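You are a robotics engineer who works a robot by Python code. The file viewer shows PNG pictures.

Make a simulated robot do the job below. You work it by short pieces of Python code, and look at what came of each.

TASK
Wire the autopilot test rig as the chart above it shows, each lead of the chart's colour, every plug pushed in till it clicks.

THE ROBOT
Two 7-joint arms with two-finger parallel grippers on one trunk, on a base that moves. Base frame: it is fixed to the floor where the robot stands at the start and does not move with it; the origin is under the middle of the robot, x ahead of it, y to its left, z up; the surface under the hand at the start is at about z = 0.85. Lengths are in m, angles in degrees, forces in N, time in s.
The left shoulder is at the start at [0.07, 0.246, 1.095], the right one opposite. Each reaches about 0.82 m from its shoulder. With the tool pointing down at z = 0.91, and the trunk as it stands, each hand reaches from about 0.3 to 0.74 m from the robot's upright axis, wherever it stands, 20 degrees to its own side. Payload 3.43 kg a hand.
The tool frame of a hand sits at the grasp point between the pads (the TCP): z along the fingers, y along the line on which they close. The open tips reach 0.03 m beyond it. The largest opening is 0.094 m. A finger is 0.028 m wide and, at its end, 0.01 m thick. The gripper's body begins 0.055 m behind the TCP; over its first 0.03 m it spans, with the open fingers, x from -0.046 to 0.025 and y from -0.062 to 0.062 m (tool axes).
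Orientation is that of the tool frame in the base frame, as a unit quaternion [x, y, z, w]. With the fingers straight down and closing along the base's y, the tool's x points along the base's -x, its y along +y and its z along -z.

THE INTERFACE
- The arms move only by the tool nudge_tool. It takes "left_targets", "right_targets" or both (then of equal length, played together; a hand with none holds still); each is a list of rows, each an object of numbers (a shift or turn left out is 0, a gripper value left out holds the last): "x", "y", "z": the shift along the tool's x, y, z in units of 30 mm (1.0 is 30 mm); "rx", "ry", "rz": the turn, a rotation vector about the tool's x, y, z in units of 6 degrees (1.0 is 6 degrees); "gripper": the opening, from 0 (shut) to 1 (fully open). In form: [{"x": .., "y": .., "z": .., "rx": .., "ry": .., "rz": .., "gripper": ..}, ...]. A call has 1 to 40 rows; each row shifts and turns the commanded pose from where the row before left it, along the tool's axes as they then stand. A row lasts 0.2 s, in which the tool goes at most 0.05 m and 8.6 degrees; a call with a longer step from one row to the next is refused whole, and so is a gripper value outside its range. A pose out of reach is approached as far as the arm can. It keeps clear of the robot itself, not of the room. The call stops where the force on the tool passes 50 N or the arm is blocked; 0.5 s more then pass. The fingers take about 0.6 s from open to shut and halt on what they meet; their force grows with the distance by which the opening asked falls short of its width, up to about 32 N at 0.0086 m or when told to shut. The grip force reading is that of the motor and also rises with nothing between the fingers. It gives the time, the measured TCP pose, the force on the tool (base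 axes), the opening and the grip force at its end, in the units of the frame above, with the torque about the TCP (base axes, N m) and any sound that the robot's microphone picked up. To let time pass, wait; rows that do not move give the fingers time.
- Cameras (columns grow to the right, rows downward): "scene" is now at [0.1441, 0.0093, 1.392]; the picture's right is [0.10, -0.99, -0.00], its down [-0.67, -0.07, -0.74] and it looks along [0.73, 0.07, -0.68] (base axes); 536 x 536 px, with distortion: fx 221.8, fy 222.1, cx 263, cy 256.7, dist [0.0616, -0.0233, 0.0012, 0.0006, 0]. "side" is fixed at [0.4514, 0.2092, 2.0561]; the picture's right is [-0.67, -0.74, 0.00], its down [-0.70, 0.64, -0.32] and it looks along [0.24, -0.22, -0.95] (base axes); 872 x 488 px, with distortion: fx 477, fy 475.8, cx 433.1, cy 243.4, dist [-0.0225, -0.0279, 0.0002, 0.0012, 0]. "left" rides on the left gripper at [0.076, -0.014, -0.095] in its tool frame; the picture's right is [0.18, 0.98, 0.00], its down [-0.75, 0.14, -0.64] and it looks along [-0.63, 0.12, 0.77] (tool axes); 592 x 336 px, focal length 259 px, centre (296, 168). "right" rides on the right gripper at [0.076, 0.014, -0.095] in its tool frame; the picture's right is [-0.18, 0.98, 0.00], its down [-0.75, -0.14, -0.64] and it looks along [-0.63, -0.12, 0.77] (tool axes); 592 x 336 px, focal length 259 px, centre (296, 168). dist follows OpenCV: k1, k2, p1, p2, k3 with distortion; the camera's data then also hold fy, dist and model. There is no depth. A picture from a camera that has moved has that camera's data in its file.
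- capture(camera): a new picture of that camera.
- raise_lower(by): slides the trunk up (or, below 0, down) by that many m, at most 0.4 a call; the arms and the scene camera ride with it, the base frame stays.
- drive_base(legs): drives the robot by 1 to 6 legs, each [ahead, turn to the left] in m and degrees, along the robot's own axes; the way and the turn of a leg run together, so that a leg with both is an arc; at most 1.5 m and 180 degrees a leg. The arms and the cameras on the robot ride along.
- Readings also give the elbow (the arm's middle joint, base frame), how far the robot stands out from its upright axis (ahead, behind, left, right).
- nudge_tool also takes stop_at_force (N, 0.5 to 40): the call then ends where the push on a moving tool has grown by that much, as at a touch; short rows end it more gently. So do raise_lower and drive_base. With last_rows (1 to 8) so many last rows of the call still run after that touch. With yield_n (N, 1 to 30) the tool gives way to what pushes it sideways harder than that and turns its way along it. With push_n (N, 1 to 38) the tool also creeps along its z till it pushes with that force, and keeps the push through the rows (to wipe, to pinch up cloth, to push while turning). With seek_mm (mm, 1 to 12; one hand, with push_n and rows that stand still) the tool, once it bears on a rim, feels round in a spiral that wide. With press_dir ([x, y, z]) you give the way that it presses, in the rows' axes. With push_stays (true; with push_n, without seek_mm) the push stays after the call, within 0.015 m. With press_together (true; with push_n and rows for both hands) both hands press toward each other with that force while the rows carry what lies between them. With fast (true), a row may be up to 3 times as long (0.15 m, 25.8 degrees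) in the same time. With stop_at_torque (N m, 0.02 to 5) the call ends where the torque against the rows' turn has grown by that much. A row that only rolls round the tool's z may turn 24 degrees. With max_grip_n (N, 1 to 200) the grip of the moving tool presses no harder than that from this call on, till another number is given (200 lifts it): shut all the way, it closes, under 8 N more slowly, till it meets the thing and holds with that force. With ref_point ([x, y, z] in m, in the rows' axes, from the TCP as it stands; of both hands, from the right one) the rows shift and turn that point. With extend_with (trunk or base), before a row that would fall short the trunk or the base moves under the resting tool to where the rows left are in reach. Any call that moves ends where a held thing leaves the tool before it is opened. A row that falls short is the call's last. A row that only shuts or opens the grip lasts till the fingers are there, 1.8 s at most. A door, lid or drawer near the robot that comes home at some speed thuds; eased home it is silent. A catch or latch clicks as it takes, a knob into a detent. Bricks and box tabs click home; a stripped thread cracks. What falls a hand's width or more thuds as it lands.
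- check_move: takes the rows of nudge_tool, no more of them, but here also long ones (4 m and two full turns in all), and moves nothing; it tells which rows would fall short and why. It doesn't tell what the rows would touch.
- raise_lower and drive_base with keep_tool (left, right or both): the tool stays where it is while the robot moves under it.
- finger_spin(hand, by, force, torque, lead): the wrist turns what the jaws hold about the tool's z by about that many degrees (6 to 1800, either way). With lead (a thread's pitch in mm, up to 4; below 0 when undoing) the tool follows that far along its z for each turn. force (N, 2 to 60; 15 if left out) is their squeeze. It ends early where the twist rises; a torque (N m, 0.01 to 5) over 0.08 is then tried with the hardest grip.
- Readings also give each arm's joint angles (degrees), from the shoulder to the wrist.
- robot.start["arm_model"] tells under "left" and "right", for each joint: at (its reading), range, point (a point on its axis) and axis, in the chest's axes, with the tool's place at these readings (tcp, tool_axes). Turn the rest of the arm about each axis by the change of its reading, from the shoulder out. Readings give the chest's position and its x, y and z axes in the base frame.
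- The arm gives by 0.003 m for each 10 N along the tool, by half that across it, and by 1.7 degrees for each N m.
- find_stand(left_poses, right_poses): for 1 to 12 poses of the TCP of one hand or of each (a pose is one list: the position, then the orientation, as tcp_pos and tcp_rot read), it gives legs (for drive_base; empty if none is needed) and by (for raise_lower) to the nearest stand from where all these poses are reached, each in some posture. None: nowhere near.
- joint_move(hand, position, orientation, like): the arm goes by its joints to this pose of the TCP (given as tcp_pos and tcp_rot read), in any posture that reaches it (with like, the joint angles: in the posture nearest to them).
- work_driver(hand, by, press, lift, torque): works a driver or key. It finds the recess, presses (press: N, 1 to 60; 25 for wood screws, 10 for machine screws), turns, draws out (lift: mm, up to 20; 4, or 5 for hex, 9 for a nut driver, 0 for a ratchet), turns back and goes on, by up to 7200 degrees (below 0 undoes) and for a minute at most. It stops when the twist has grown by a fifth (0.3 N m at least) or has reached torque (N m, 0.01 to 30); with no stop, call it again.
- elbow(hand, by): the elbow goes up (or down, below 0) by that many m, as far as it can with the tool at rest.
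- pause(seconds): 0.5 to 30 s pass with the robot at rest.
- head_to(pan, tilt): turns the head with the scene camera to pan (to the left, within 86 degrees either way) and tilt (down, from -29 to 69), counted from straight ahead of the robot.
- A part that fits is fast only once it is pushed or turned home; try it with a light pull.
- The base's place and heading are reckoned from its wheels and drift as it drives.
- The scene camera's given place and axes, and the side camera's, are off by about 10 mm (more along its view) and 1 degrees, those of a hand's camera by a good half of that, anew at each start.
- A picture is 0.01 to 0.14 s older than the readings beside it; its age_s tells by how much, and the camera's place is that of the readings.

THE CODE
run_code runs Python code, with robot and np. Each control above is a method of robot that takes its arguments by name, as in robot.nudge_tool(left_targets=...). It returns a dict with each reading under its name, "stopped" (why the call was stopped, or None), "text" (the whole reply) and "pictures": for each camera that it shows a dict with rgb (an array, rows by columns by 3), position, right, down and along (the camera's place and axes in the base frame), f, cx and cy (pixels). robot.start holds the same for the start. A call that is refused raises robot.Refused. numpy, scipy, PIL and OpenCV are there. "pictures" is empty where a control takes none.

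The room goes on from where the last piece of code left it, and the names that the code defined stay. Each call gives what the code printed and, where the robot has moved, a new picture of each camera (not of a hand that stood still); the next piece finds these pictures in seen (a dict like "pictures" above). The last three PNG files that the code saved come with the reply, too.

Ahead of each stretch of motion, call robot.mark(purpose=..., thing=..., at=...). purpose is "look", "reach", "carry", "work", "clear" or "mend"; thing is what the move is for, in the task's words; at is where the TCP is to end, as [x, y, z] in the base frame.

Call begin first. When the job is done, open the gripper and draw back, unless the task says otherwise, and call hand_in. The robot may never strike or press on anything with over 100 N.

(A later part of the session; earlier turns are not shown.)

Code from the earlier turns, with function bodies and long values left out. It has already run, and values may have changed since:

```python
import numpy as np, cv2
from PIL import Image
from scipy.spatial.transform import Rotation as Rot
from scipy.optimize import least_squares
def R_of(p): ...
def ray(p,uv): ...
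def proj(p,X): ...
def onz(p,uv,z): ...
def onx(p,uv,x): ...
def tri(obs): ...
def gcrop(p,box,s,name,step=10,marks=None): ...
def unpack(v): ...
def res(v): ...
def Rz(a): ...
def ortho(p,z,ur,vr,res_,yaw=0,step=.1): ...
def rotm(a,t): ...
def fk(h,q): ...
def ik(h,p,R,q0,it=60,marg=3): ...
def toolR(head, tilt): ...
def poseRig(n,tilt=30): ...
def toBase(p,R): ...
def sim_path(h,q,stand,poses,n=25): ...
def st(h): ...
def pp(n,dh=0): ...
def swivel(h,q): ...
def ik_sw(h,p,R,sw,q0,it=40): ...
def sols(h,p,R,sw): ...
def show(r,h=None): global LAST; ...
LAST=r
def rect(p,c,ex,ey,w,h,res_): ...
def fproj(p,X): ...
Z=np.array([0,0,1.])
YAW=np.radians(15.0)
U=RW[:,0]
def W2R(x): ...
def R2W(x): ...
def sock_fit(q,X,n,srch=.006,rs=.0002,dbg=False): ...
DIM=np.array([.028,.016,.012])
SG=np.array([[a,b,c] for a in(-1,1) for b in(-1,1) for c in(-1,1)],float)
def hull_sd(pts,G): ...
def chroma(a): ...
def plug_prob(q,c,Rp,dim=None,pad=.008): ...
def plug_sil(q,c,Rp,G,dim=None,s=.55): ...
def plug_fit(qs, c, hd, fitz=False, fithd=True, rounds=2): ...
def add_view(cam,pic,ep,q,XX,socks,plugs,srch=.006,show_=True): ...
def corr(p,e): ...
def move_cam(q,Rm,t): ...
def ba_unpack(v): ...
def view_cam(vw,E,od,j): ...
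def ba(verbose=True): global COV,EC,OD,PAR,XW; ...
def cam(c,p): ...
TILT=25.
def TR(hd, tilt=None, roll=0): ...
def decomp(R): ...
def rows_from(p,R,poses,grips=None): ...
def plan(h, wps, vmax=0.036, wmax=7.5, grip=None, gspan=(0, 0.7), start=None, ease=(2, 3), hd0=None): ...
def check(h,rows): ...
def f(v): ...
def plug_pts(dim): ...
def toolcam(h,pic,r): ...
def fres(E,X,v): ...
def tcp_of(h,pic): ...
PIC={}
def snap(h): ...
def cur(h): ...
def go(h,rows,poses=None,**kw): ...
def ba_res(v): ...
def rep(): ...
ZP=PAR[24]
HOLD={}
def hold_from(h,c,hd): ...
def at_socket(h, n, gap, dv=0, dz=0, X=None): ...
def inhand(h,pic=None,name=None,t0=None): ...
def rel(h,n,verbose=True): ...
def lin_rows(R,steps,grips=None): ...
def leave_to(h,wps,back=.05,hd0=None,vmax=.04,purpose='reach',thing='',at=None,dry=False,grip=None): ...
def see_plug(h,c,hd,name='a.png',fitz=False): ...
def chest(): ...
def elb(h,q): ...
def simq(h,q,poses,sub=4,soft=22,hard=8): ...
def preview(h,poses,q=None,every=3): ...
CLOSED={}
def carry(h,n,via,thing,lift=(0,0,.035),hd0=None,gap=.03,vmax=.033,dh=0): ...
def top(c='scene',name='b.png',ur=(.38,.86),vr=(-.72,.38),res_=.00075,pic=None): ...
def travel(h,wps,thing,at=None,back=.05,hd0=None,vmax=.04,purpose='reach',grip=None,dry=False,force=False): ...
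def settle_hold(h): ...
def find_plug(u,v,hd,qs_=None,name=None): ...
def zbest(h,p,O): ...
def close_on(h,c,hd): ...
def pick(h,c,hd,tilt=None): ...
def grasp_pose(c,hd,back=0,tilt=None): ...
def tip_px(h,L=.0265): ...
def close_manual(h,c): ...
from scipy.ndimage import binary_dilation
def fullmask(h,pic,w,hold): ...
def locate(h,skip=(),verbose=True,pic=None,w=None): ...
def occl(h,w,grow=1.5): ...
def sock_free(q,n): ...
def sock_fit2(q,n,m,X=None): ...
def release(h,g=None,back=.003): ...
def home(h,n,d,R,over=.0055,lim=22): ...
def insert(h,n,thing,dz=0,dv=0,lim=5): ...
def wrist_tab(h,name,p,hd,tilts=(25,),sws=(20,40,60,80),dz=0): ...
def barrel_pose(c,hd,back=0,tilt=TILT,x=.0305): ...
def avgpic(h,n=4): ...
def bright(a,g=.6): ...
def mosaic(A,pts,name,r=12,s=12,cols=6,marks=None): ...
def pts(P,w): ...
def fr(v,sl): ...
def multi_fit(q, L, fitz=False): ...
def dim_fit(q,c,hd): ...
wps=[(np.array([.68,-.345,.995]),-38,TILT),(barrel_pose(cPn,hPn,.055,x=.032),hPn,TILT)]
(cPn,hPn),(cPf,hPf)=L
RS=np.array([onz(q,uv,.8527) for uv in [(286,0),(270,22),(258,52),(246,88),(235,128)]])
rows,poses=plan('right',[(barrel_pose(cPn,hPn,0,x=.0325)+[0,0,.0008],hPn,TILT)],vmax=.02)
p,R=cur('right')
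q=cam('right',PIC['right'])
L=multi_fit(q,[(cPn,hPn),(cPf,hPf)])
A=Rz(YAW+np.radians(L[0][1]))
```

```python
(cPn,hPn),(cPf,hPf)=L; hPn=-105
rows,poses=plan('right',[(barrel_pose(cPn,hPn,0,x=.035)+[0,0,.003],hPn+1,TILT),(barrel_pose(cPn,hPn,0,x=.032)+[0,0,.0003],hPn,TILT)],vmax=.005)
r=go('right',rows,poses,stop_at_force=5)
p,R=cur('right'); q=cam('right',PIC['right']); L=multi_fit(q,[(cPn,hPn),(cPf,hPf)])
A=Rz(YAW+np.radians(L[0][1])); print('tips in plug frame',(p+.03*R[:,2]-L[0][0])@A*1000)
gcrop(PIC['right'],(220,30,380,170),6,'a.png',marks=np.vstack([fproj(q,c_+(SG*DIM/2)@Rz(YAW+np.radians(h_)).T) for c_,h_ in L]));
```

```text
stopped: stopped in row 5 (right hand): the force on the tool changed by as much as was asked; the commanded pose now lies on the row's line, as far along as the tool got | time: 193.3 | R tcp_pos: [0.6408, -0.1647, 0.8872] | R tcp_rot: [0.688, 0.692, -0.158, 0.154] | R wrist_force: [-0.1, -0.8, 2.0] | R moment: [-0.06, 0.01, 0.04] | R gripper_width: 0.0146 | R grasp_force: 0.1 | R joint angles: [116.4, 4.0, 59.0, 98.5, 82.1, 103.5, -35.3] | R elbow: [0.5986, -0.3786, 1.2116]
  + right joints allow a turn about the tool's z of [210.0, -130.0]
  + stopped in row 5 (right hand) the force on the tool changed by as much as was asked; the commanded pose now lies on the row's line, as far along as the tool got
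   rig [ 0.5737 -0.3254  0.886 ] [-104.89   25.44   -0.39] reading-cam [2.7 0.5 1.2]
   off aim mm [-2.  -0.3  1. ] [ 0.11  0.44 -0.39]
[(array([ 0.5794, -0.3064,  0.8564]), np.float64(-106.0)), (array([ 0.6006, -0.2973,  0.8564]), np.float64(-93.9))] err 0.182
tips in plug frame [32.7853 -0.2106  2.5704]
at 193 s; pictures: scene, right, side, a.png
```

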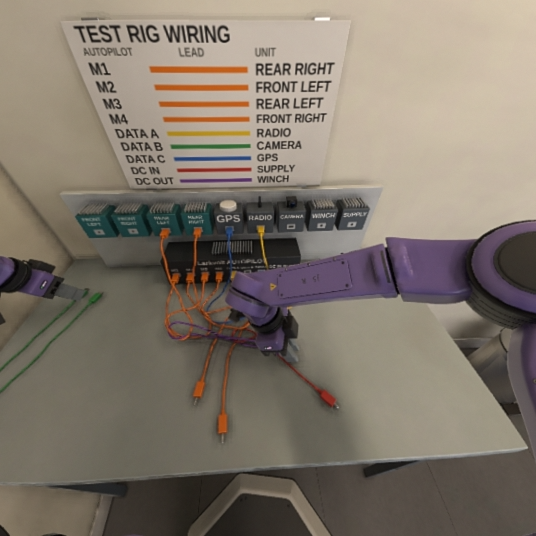

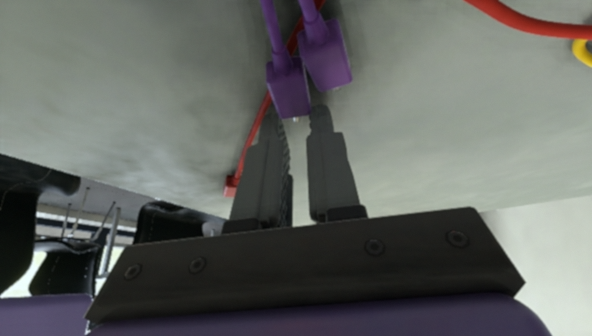

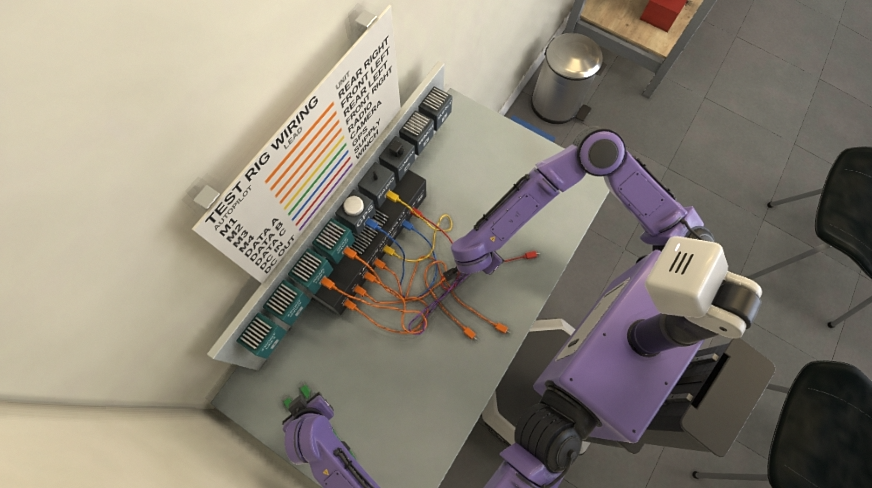

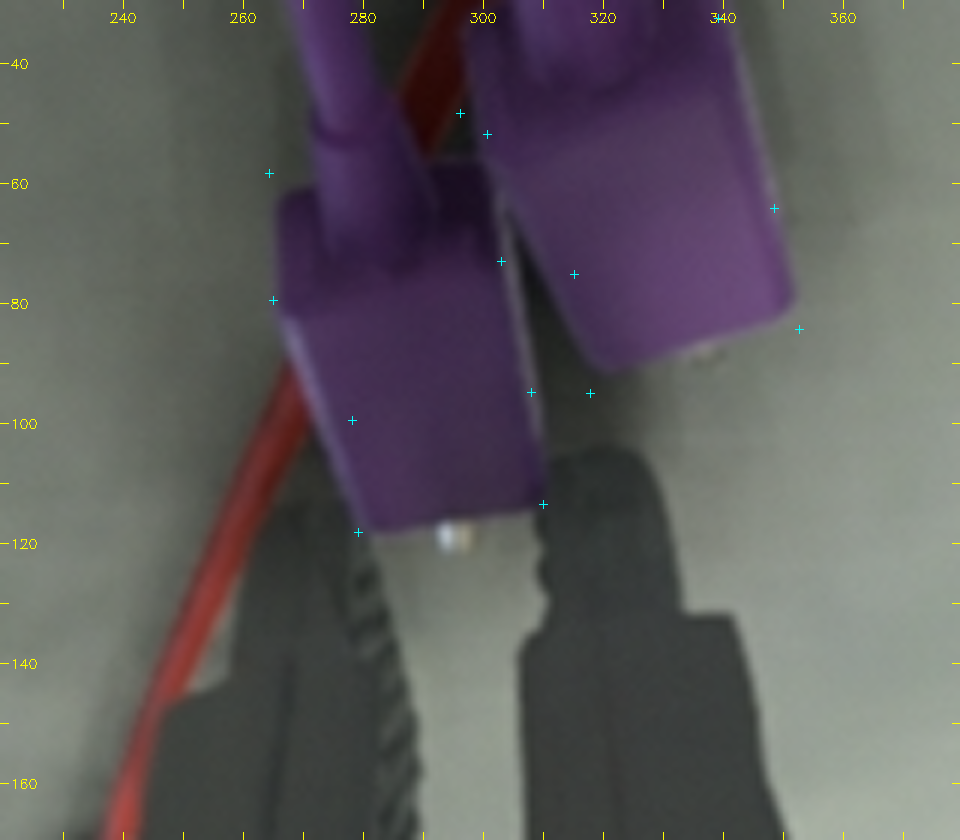

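```python
cPn,hPn=L[0]; p,R=cur('right'); h0=decomp(R)[0]
def keep_rel(c1,dh):  # TCP pose when the pinched plug goes to c1 and turns by dh
    return (W2R(c1+Rz(np.radians(dh))@(p-cPn)),h0+dh,TILT)
cN=R2W([.525,-.283,ZP])
wps=[keep_rel(cPn+Z*.008-U*.004,0),keep_rel(R2W([.552,-.297,ZP+.010]),-5),keep_rel(cN+Z*.005,-11),keep_rel(cN+Z*.0,-11)]
rows,poses=plan('right',wps,vmax=.014)
robot.mark(purpose='mend',thing='near purple plug, moved clear of the other one',at=list(poses[-1][0]))
r=go('right',[dict(gripper=.02)]+rows+[dict(),dict(gripper=.2)])
p,R=cur('right'); q=cam('right',PIC['right']); c_,h_,e=plug_fit([q],cN,hPn-11,rounds=3); print(W2R(c_),h_,e)
gcrop(PIC['right'],(220,0,460,170),5,'a.png',marks=fproj(q,c_+(SG*DIM/2)@Rz(YAW+np.radians(h_)).T));
```

```text
stopped: None | time: 196.1 | R tcp_pos: [0.5777, -0.1572, 0.8855] | R tcp_rot: [0.751, 0.624, -0.165, 0.14] | R wrist_force: [-0.3, -0.1, -0.4] | R moment: [0.01, -0.01, -0.01] | R gripper_width: 0.0186 | R grasp_force: 0.2 | R joint angles: [114.7, 4.4, 63.8, 105.5, 84.5, 103.9, -17.0] | R elbow: [0.6021, -0.3814, 1.2045]
  + left_mean force [-0.05, 0.31, -0.19]
  + right_mean force [0.28, 0.09, -0.15]
  + right joints allow a turn about the tool's z of [190.0, -150.0]
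   rig [ 0.5178 -0.3007  0.8862] [-115.45   25.08    0.24] reading-cam [-0.4 -0.7 -0.7]
[ 0.5319 -0.2756  0.8564] -127.79280717273087 0.0838294097762126
at 196 s; pictures: scene, right, side, a.png
```

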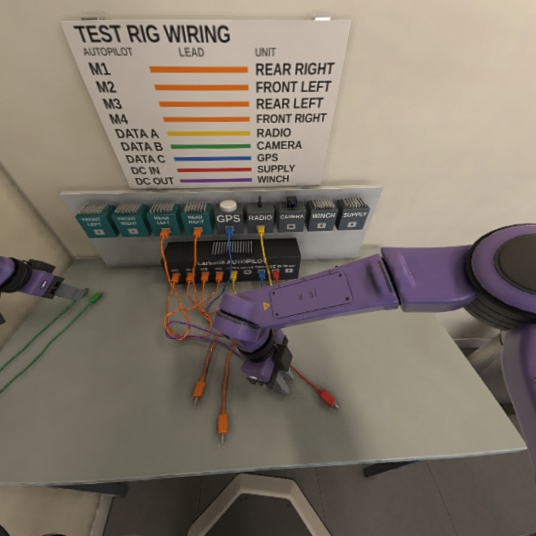

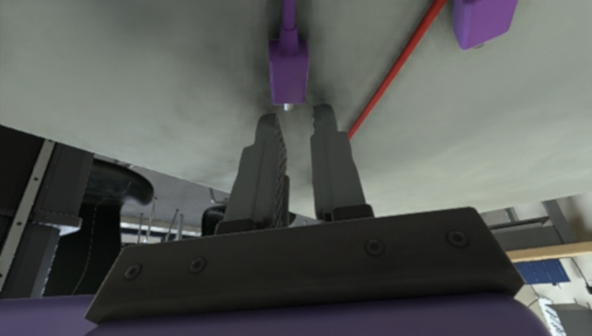

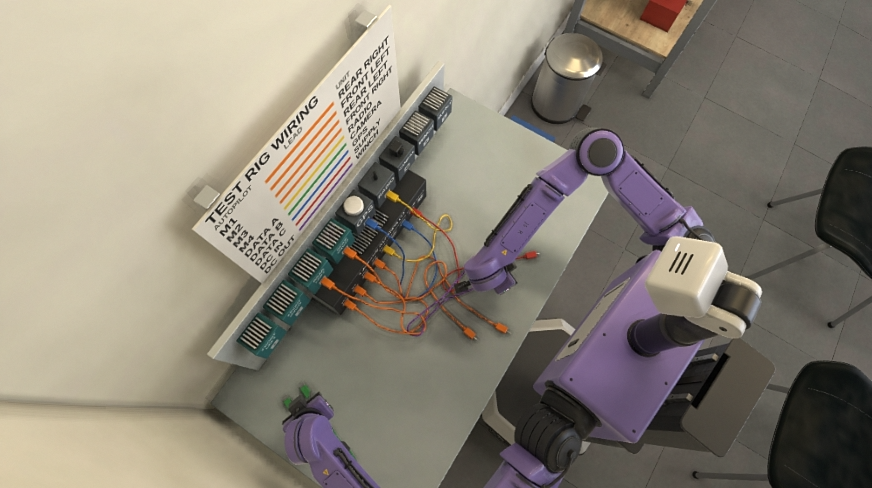

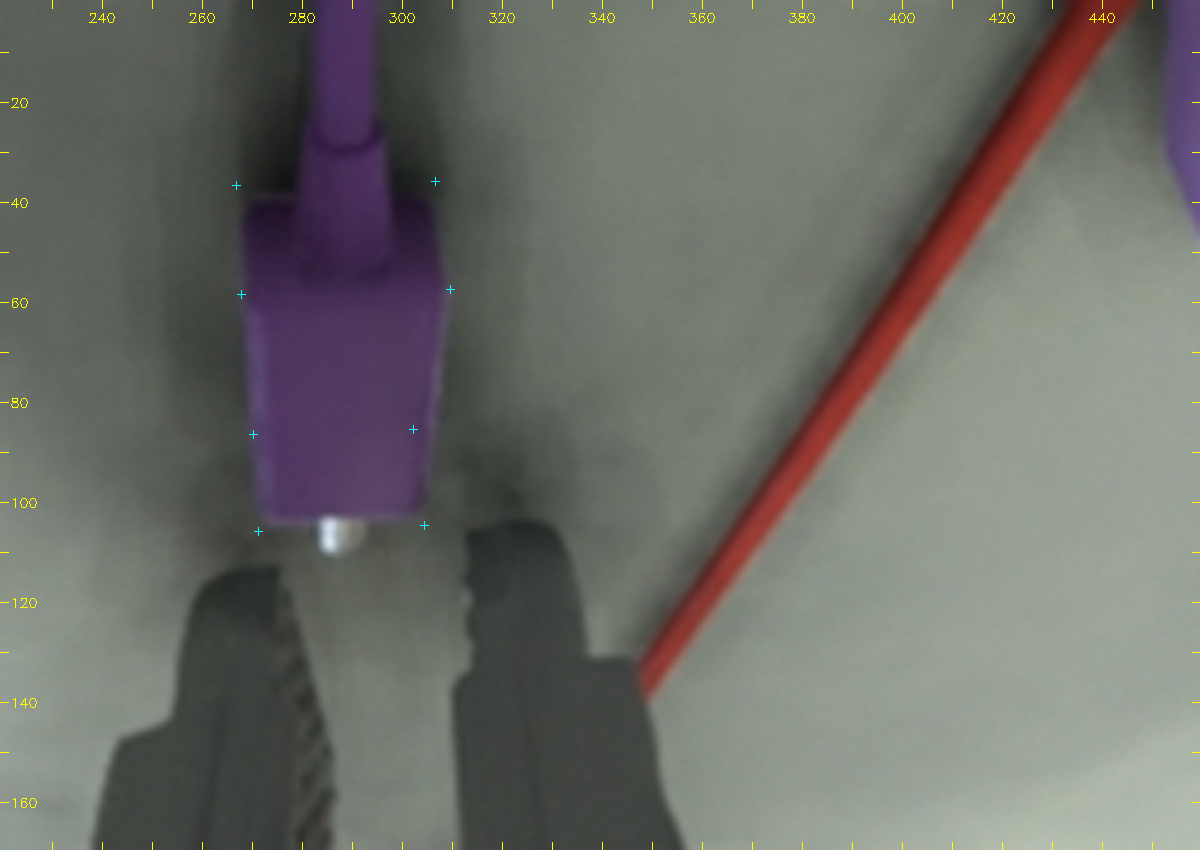

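```python
cPn,hPn=c_,h_; QPn=cam('right',PIC['right']); QPn=dict(QPn); QPn['rgb']=avgpic('right').astype(np.uint8)
cPf=R2W([.6005,-.2965,ZP+.0022]); hPf=-93
p,R=cur('right')
wps=[(W2R(p)+[-.002,-.004,.02],-114,24),(grasp_pose(cPf,hPf,.03,17),hPf,17)]
r=travel('right',wps,'far purple lead plug',at=R2W(grasp_pose(cPf,hPf,0,17)),back=0,hd0=-115,grip=.32,vmax=.025)
QPf=dict(cam('right',PIC['right'])); QPf['rgb']=avgpic('right').astype(np.uint8)
def RP(hd,pitch=0,roll=0): return Rz(YAW+np.radians(hd))@Rot.from_euler('YX',[pitch,roll],degrees=True).as_matrix()
gcrop(QPf,(240,30,360,140),9,'a.png',marks=fproj(QPf,cPf+(SG*DIM/2)@RP(hPf,10).T));
```

```text
7 every row is in reach
   0 [116.   5.  65. 106.  85. 105. -18.] [ 0.48  -0.526  1.212] 56
   5 [117.   2.  65.  95.  82. 100. -43.] [ 0.479 -0.511  1.217] 55
   6 [117.   2.  65.  93.  82. 100. -45.] [ 0.48  -0.509  1.216] 55
stopped: None | time: 198.2 | R tcp_pos: [0.6529, -0.1125, 0.9141] | R tcp_rot: [0.625, 0.767, -0.092, 0.113] | R wrist_force: [-0.9, 0.5, 0.0] | R moment: [0.01, -0.01, 0.0] | R gripper_width: 0.0303 | R grasp_force: 0.0 | R joint angles: [116.6, 2.6, 64.9, 94.0, 82.0, 100.0, -44.8] | R elbow: [0.5976, -0.3703, 1.2172]
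  + right joints allow a turn about the tool's z of [220.0, -120.0]
   rig [ 0.6008 -0.2797  0.9153] [-93.28  16.62   0.07] reading-cam [ 0.7  2.1 -1.2]
   off aim mm [-0.7 -3.5  0. ] [-0.28 -0.38  0.07]
at 198 s; pictures: scene, right, side, a.png
```

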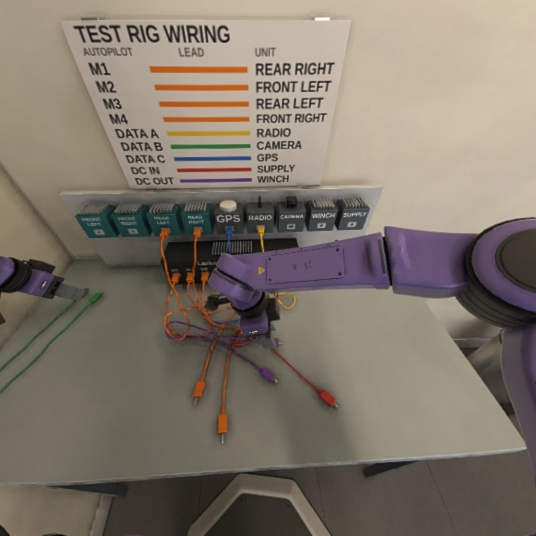

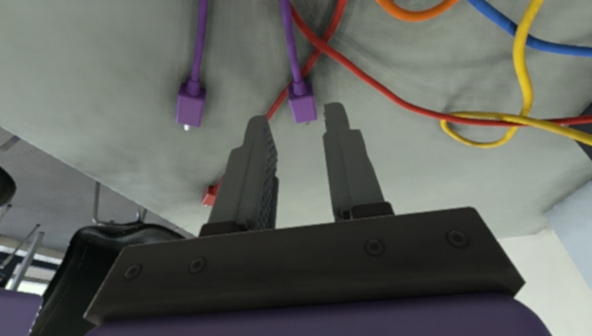

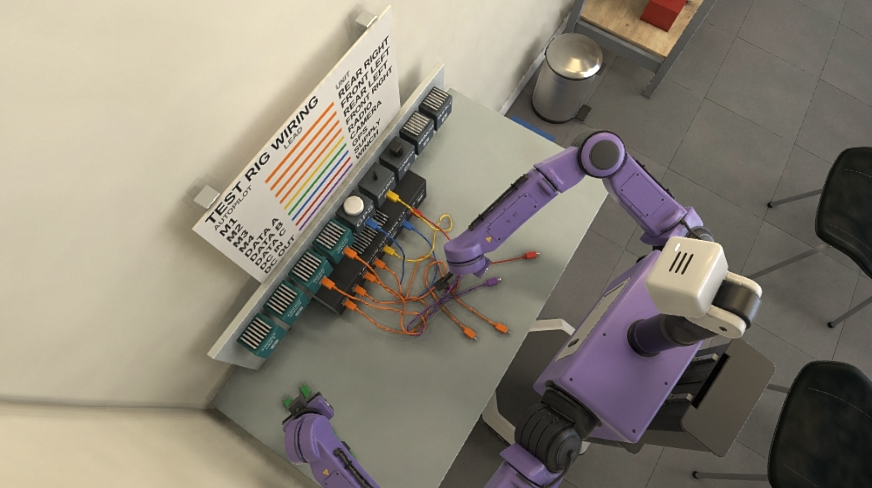

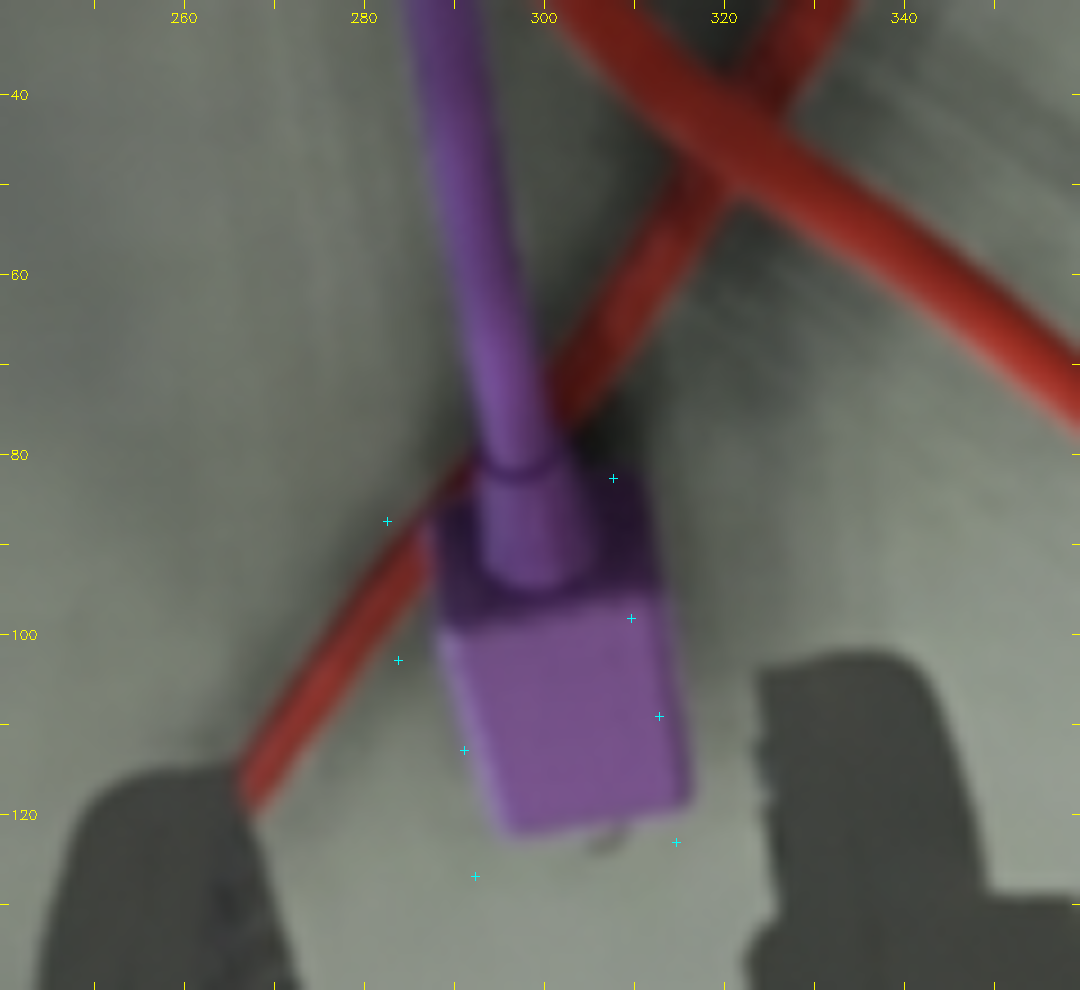

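```python
_t=np.linspace(0,2*np.pi,12,endpoint=False)
def ring(x,r): return np.c_[np.full(12,x),r*np.cos(_t),r*np.sin(_t)]
SH=dict(L=.028,W=.016,H=.012,b=.001,bl=.010,br=.00275,boot=.014)
def parts(q,c,Rp,G,sh,s=.45):
    L_,W_,H_,b=sh['L'],sh['W'],sh['H'],sh['b']; dim=np.array([L_,W_,H_])
    soft=lambda P:1/(1+np.exp(np.clip(hull_sd(fproj(q,c+P@Rp.T),G)/s,-30,30)))
    body=soft(np.vstack([SG*(dim/2-np.array(o)*b) for o in([0,1,1],[1,0,1],[1,1,0])]))
    rear=soft(np.array([[-L_/2+b/2-k*.004,y*(W_/2+k*.003),z] for y in(-1,1) for z,k in((H_/2-b/2,0),(-H_/2,1))]))*body
    tp=soft(np.array([[x,y*(W_/2-b),H_/2] for y in(-1,1) for x in(-L_/2-.002,L_/2+.002)]))*body*(1-rear)
    boot=soft(np.vstack([ring(-L_/2,.0036),ring(-L_/2-sh['boot'],.0028),ring(-L_/2-.03,.0022)]))
    bar=soft(np.vstack([ring(L_/2,sh['br']),ring(L_/2+sh['bl'],sh['br'])]))*(1-body)
    return body,rear,tp,boot,bar
def shade_fit(q,c,hd,pitch,sh,free=('x','y','hd','pitch'),mask=None,verbose=True):
    Rp=RP(hd,pitch); uv=fproj(q,c+np.vstack([SG*[.017,.0105,.0075],ring(.027,.005)])@Rp.T)
    x0,y0=np.floor(uv.min(0)).astype(int); x1,y1=np.ceil(uv.max(0)).astype(int)
    gx,gy=np.meshgrid(np.arange(max(x0,0),x1),np.arange(max(y0,0),y1)); G=np.c_[gx.ravel(),gy.ravel()]; G=G[hull_sd(uv,G.astype(float))<0]
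    if mask is not None: G=G[~mask[G[:,1],G[:,0]]]
    I=np.log(q['rgb'][G[:,1],G[:,0]].astype(float)+25); Gf=G.astype(float); n=(Gf-Gf.mean(0))/20
    def unp(v):
        d=dict(zip(free,v)); s2=dict(sh)
        for k in sh: s2[k]=sh[k]+d.get(k,0)*.001
        pt=pitch+d.get('pitch',0); dz=.014*(np.sin(np.radians(abs(pt)))-np.sin(np.radians(abs(pitch))))
        return c+np.array([d.get('x',0)*.001,d.get('y',0)*.001,dz]),hd+d.get('hd',0),pt,s2
    def f(v):
        cc,h_,pt,s2=unp(v); body,rear,tp,boot,bar=parts(q,cc,RP(h_,pt),Gf,s2); nb=1-boot; bg=(1-body)*nb*(1-bar); sd=(body-rear-tp)*nb
        M=np.c_[bg,bg*n[:,0],bg*n[:,1],bg*n[:,1]**2,bg*n[:,0]**2,bg*n[:,0]*n[:,1],rear*nb,tp*nb,tp*nb*n[:,1],sd,sd*n[:,0],boot,boot*n[:,0],bar]
        co=np.linalg.lstsq(M,I,rcond=None)[0]; return np.r_[(M@co-I).ravel(),v*.002]
    s=least_squares(f,np.zeros(len(free)),loss='soft_l1',f_scale=.04,diff_step=None,max_nfev=30); out=unp(s.x)
    if verbose: print(W2R(out[0]).round(4),'hd %.1f pitch %.1f'%out[1:3],{k:round(v*1000,2) for k,v in out[3].items() if k in free},'rms',np.sqrt(np.mean(s.fun**2)).round(3))
    return out
o=shade_fit(QPn,cPn,hPn,0,SH,free=('x','y','hd','L','W','H','bl'))
o2=shade_fit(QPf,cPn,hPn,0,SH,free=('x','y','hd','L','W','H','bl'))
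SH2={k:(o[3][k]+o2[3][k])/2 for k in SH}
shade_fit(QPn,cPn,hPn,0,SH2); shade_fit(QPf,cPn,hPn,0,SH2)
rgb=QPf['rgb'].astype(int); mred=binary_dilation((rgb[...,0]>1.5*rgb[...,2])&(rgb[...,0]>1.6*rgb[...,1]),iterations=2)
cf=R2W([.6025,-.294,ZP+.0024])
for p0 in (6,13): of=shade_fit(QPf,np.r_[cf[:2],ZP+.014*np.sin(np.radians(p0))],-94,p0,SH2,mask=mred)
gcrop(QPf,(160,60,340,140),8,'a.png',marks=np.vstack([fproj(QPf,of[0]+np.vstack([SG*DIM/2,[[.024,0,.00275]]])@RP(of[1],of[2]).T),fproj(QPf,o2[0]+np.vstack([SG*DIM/2,[[.024,0,.00275]]])@RP(o2[1],0).T)]));
```

```text
[ 0.5303 -0.2782  0.8564] hd -127.4 pitch 0.0 {'L': np.float64(30.43), 'W': np.float64(17.11), 'H': np.float64(6.74), 'bl': np.float64(13.94)} rms 0.094
[ 0.5316 -0.2772  0.8564] hd -128.1 pitch 0.0 {'L': np.float64(28.3), 'W': np.float64(14.84), 'H': np.float64(14.12), 'bl': np.float64(10.69)} rms 0.098
[ 0.5317 -0.2761  0.8569] hd -127.6 pitch -2.0 {} rms 0.097
[ 0.5305 -0.2785  0.8566] hd -128.8 pitch 0.8 {} rms 0.099
[ 0.6027 -0.2944  0.8595] hd -95.6 pitch 12.7 {} rms 0.116
[ 0.6028 -0.2944  0.8594] hd -95.0 pitch 12.6 {} rms 0.117
at 198 s; pictures: a.png
```

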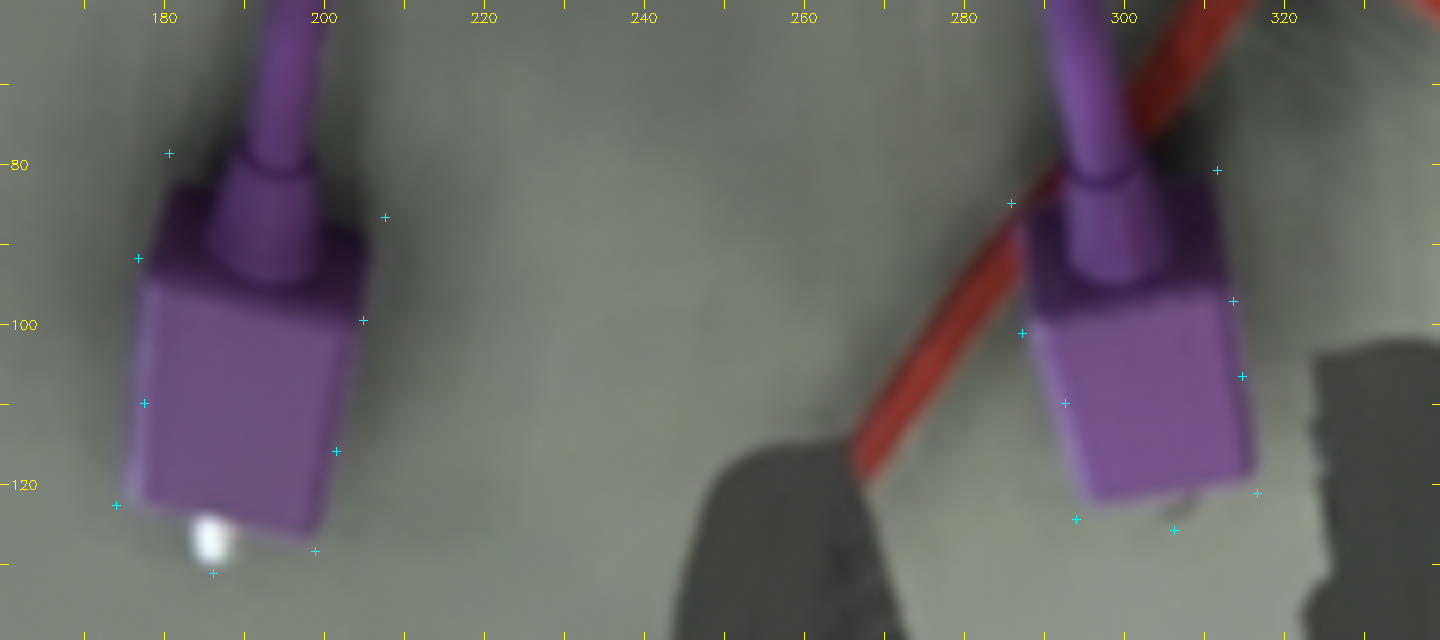

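```python
PT=9.5
of=shade_fit(QPf,np.r_[of[0][:2],ZP+.014*np.sin(np.radians(PT))],-95,PT,SH,free=('x','y','hd'),mask=mred)
cPf,hPf=of[0],of[1]; Rg=TR(hPf,25-PT); Fg=cPf+RP(hPf,PT)@[-.0033,0,.0008]
robot.mark(purpose='reach',thing='far purple lead plug',at=list(Fg-.03*Rg[:,2]))
rows,poses=plan('right',[(W2R(Fg-.03*Rg[:,2]),hPf,25-PT)],vmax=.014)
r=go('right',rows,poses)
p,R=cur('right'); q=dict(cam('right',PIC['right'])); q['rgb']=avgpic('right').astype(np.uint8)
rgb=q['rgb'].astype(int); mred=binary_dilation((rgb[...,0]>1.5*rgb[...,2])&(rgb[...,0]>1.6*rgb[...,1]),iterations=2)|occl('right',.03)
o3=shade_fit(q,cPf,hPf,PT,SH,free=('x','y','hd'),mask=mred); print('tips in plug frame',(p+.03*R[:,2]-o3[0])@RP(o3[1],PT)*1000)
gcrop(q,(240,80,360,180),9,'a.png',marks=fproj(q,o3[0]+np.vstack([SG*DIM/2,[[.024,0,.00275]]])@RP(o3[1],PT).T));
```

```text
[ 0.6027 -0.2948  0.8587] hd -94.8 pitch 9.5 {} rms 0.116
stopped: None | time: 199.4 | R tcp_pos: [0.656, -0.1172, 0.8876] | R tcp_rot: [0.635, 0.76, -0.087, 0.105] | R wrist_force: [0.7, 0.3, 0.0] | R moment: [0.03, -0.02, -0.02] | R gripper_width: 0.0303 | R grasp_force: 0.0 | R joint angles: [113.3, 3.1, 63.5, 94.1, 80.7, 96.9, -41.7] | R elbow: [0.6016, -0.3705, 1.1988]
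  + right joints allow a turn about the tool's z of [220.0, -130.0]
   rig [ 0.6022 -0.2819  0.8889] [-94.74  15.81   0.05] reading-cam [ 1.1 -1.1 -1.3]
   off aim mm [-1.5  1.8 -0. ] [0.02 0.31 0.05]
[ 0.6017 -0.2938  0.8587] hd -94.2 pitch 9.5 {} rms 0.115
tips in plug frame [-3.9219 -0.4249  0.7377]
at 199 s; pictures: scene, right, side, a.png
```

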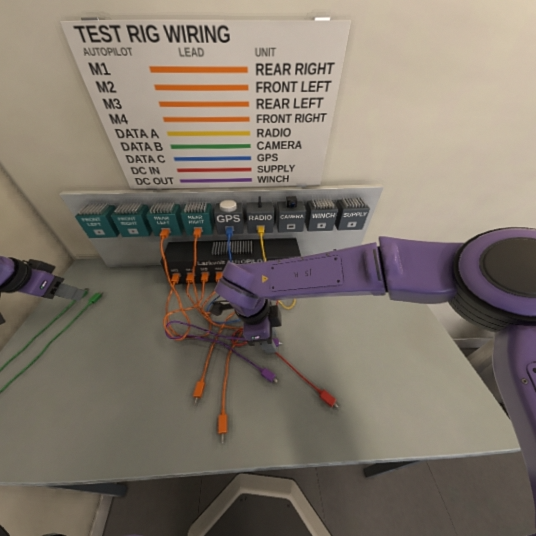

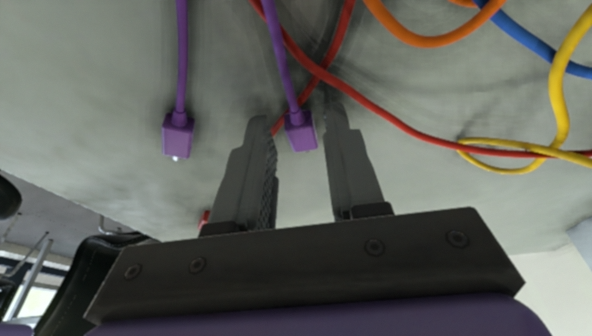

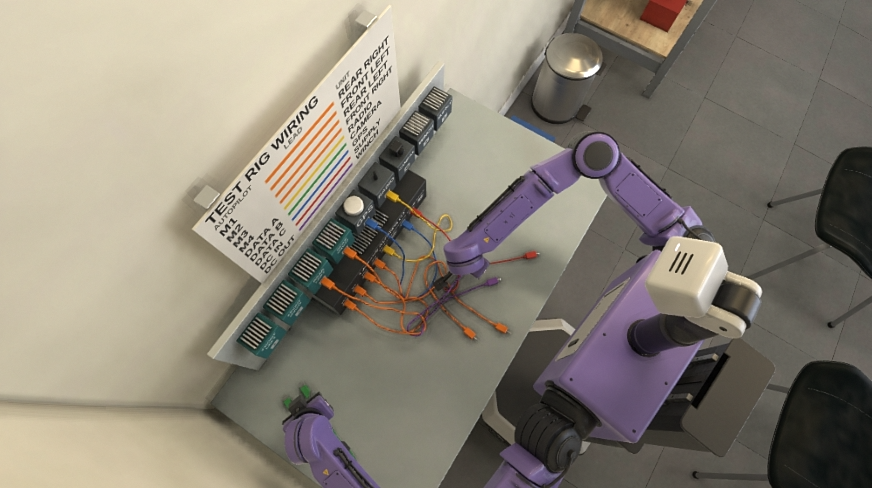

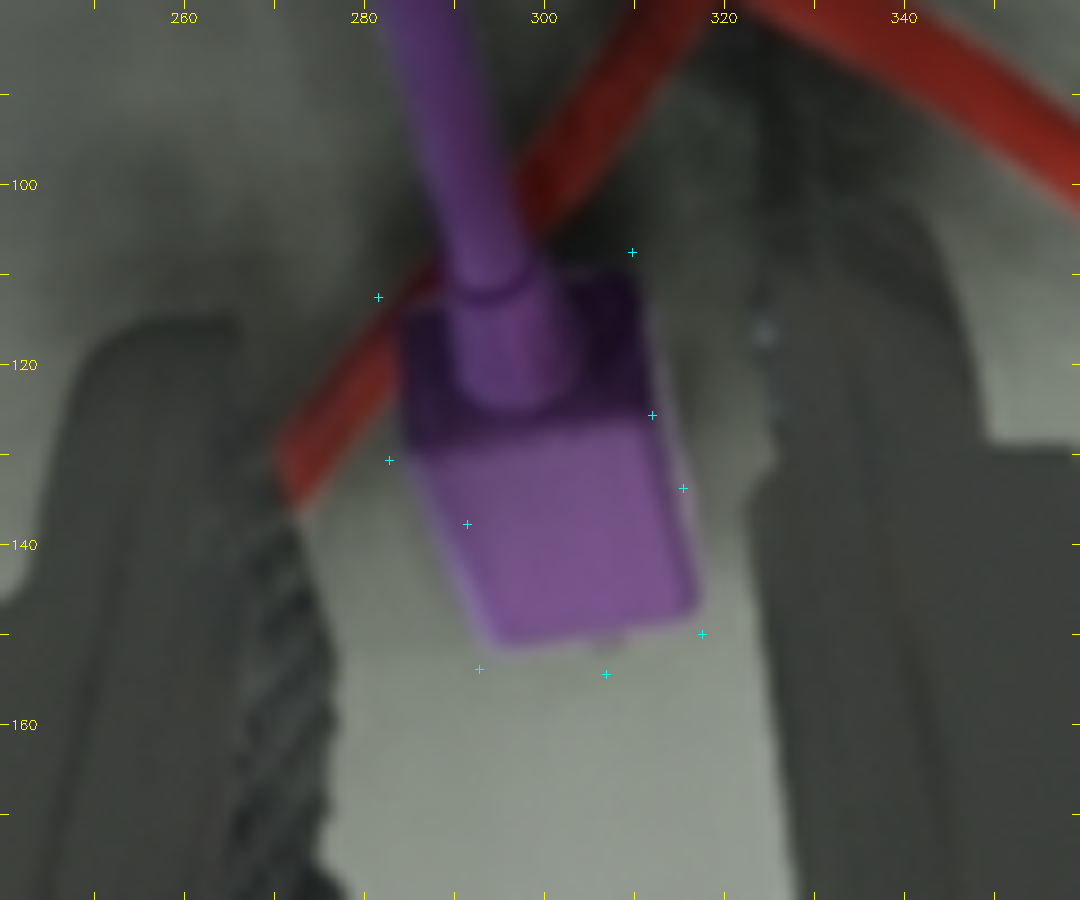

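```python
REDC=CLOSED['right']; h='right'
pm=(p+np.array(LAST['right_tcp_pos']))/2; cm=o3[0]+(pm-p)*[1,1,0]
r=go(h,[dict(gripper=0)]); CLOSED[h]=PIC[h]
tl=decomp(R)[1]+PT; t=(cm-pm)@R; t[1]=0; HOLD[h]=dict(t=t,tilt=tl); print(HOLD[h])
o=inhand(h); print(o); HOLD[h]['t']=o[0]; print('plug frame',HOLD[h]['t']@toolR(0,tl).T*1000)
Image.fromarray(np.hstack([gcrop(REDC,(255,90,345,170),9,None),gcrop(avgpic(h).astype(np.uint8),(255,90,345,170),9,None)])).save('a.png')
```

```text
stopped: None | time: 199.9 | R tcp_pos: [0.6561, -0.1173, 0.8875] | R tcp_rot: [0.635, 0.761, -0.085, 0.102] | R wrist_force: [0.3, 0.1, -0.8] | R moment: [-0.01, 0.02, 0.0] | R gripper_width: 0.0149 | R grasp_force: 32.4 | R joint angles: [113.2, 3.5, 63.7, 94.3, 80.7, 96.5, -41.5] | R elbow: [0.6016, -0.3736, 1.1978]
  + left_mean force [0.04, -0.2, 0.11]
  + right_mean force [0.27, 0.09, -0.05]
  + right joints allow a turn about the tool's z of [220.0, -130.0]
   rig [ 0.6019 -0.283   0.8886] [-94.75  15.28  -0.05] reading-cam [ 1.5 -0.1 -1.1]
{'t': array([-0.0034,  0.    ,  0.0317]), 'tilt': np.float64(25.30696689325695)}
(array([-0.0027,  0.    ,  0.0314]), array([-0.79,  0.  ,  0.  ]), array([0.05, 0.07]))
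plug frame [ 15.8442   0.     -27.2011]
at 200 s; pictures: scene, right, side, a.png
```

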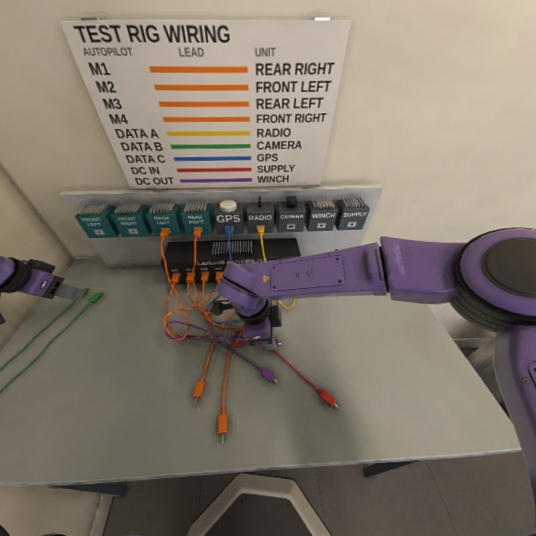

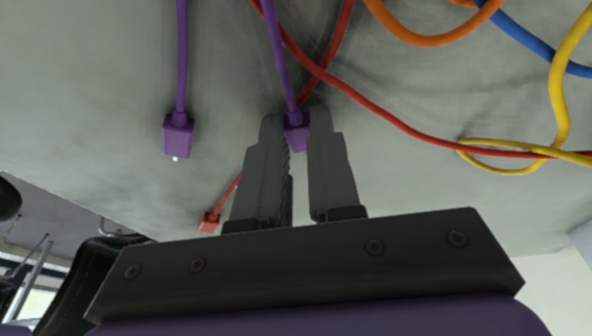

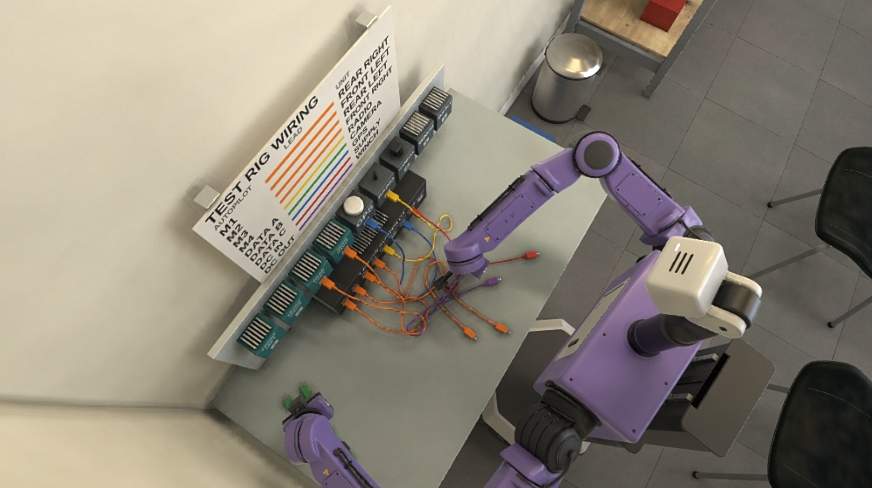

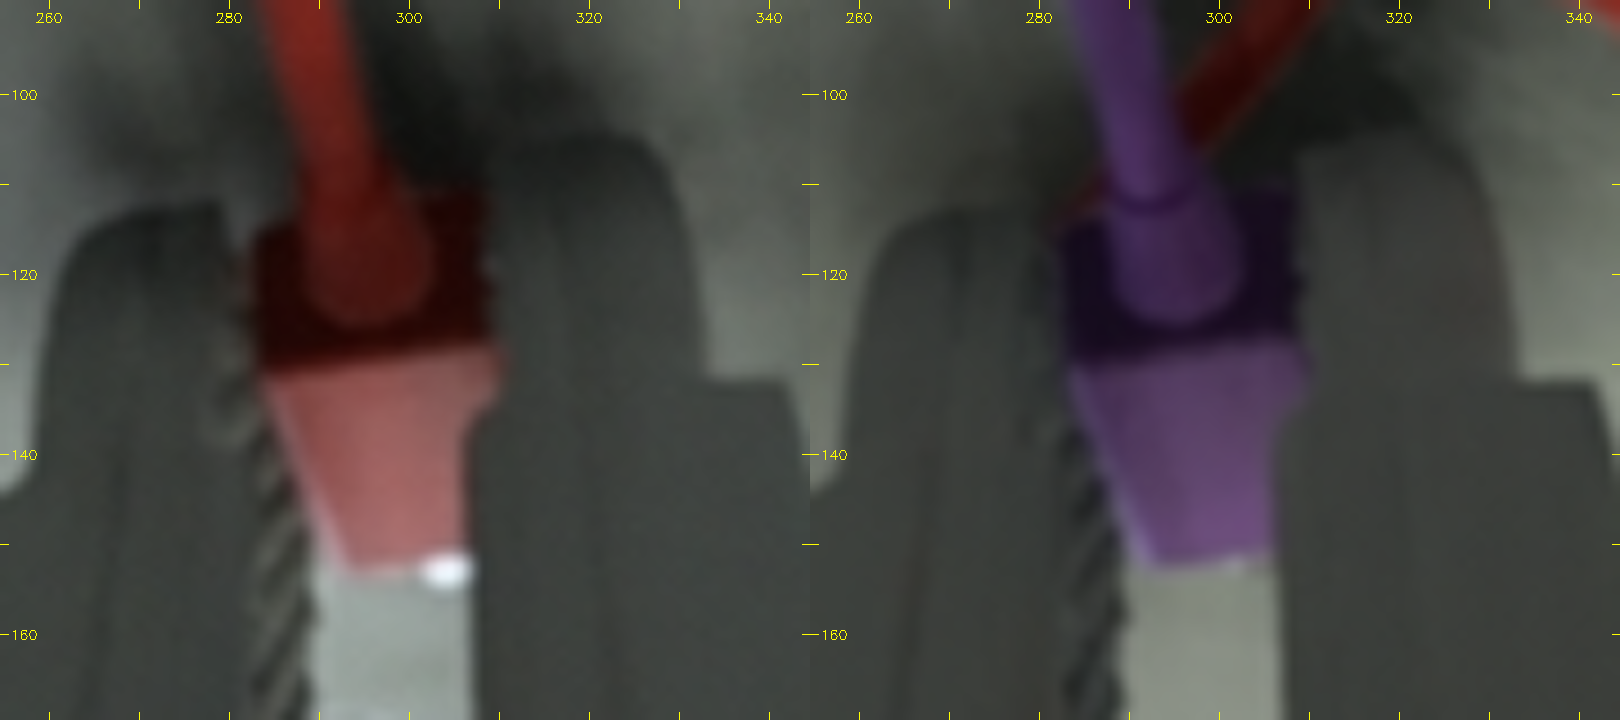

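```python
HOLD['right']['tilt']=25.8
ok=carry('right','DO',[(np.array([.645,-.312,.975]),-55,22),(np.array([.728,-.356,.965]),-6,25.8)],'purple lead to DC OUT',hd0=-95,gap=.029,dh=4,vmax=.026)
print(ok); qs=top(ur=(.42,.84),vr=(-.56,.02),res_=.0005)
```

```text
17 every row is in reach
   0 [114.   4.  64.  95.  81.  97. -43.] [ 0.483 -0.52   1.205] 56
   5 [126.   6.  64.  96.  79.  99. -76.] [ 0.456 -0.527  1.256] 50
   10 [ 126.   15.   61.  101.   73.   83. -106.] [ 0.447 -0.571  1.252] 52
   15 [ 117.   20.   59.   95.   71.   66. -130.] [ 0.458 -0.602  1.209] 58
   16 [ 116.   20.   59.   94.   71.   65. -131.] [ 0.461 -0.601  1.205] 58
stopped: None | time: 203.7 | R tcp_pos: [0.8184, -0.1531, 0.9211] | R tcp_rot: [-0.123, 0.967, 0.025, 0.221] | R wrist_force: [0.2, 0.5, 0.1] | R moment: [0.01, -0.01, -0.01] | R gripper_width: 0.0148 | R grasp_force: 32.1 | R joint angles: [115.7, 19.7, 58.5, 93.6, 71.3, 65.3, -131.0] | R elbow: [0.6023, -0.4563, 1.2048]
  + right joints allow a turn about the tool's z of [360.0, -40.0]
   rig [ 0.7507 -0.3607  0.9219] [-0.61 25.68 -0.33] reading-cam [ 0.2  1.  -0.8]
   off aim mm [1.8 0.7 0.6] [-0.22 -0.12 -0.33]
inhand (array([-0.0031,  0.    ,  0.0316]), array([ 0.45,  0.  , -0.  ]), array([-0.1 , -0.08]))
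located by [('DB', 0.99, [0.3, 0.5]), ('DO', 0.97, [-0.4, 0.8])] shift mm [ 0.7  0.4 -1.1] rms px 0.07
shoulder rel socket mm [-26.58   0.83  -0.55] angles [-0.33 -0.13 -0.29]
True
at 204 s; pictures: scene, right, side, a.png, b.png
```

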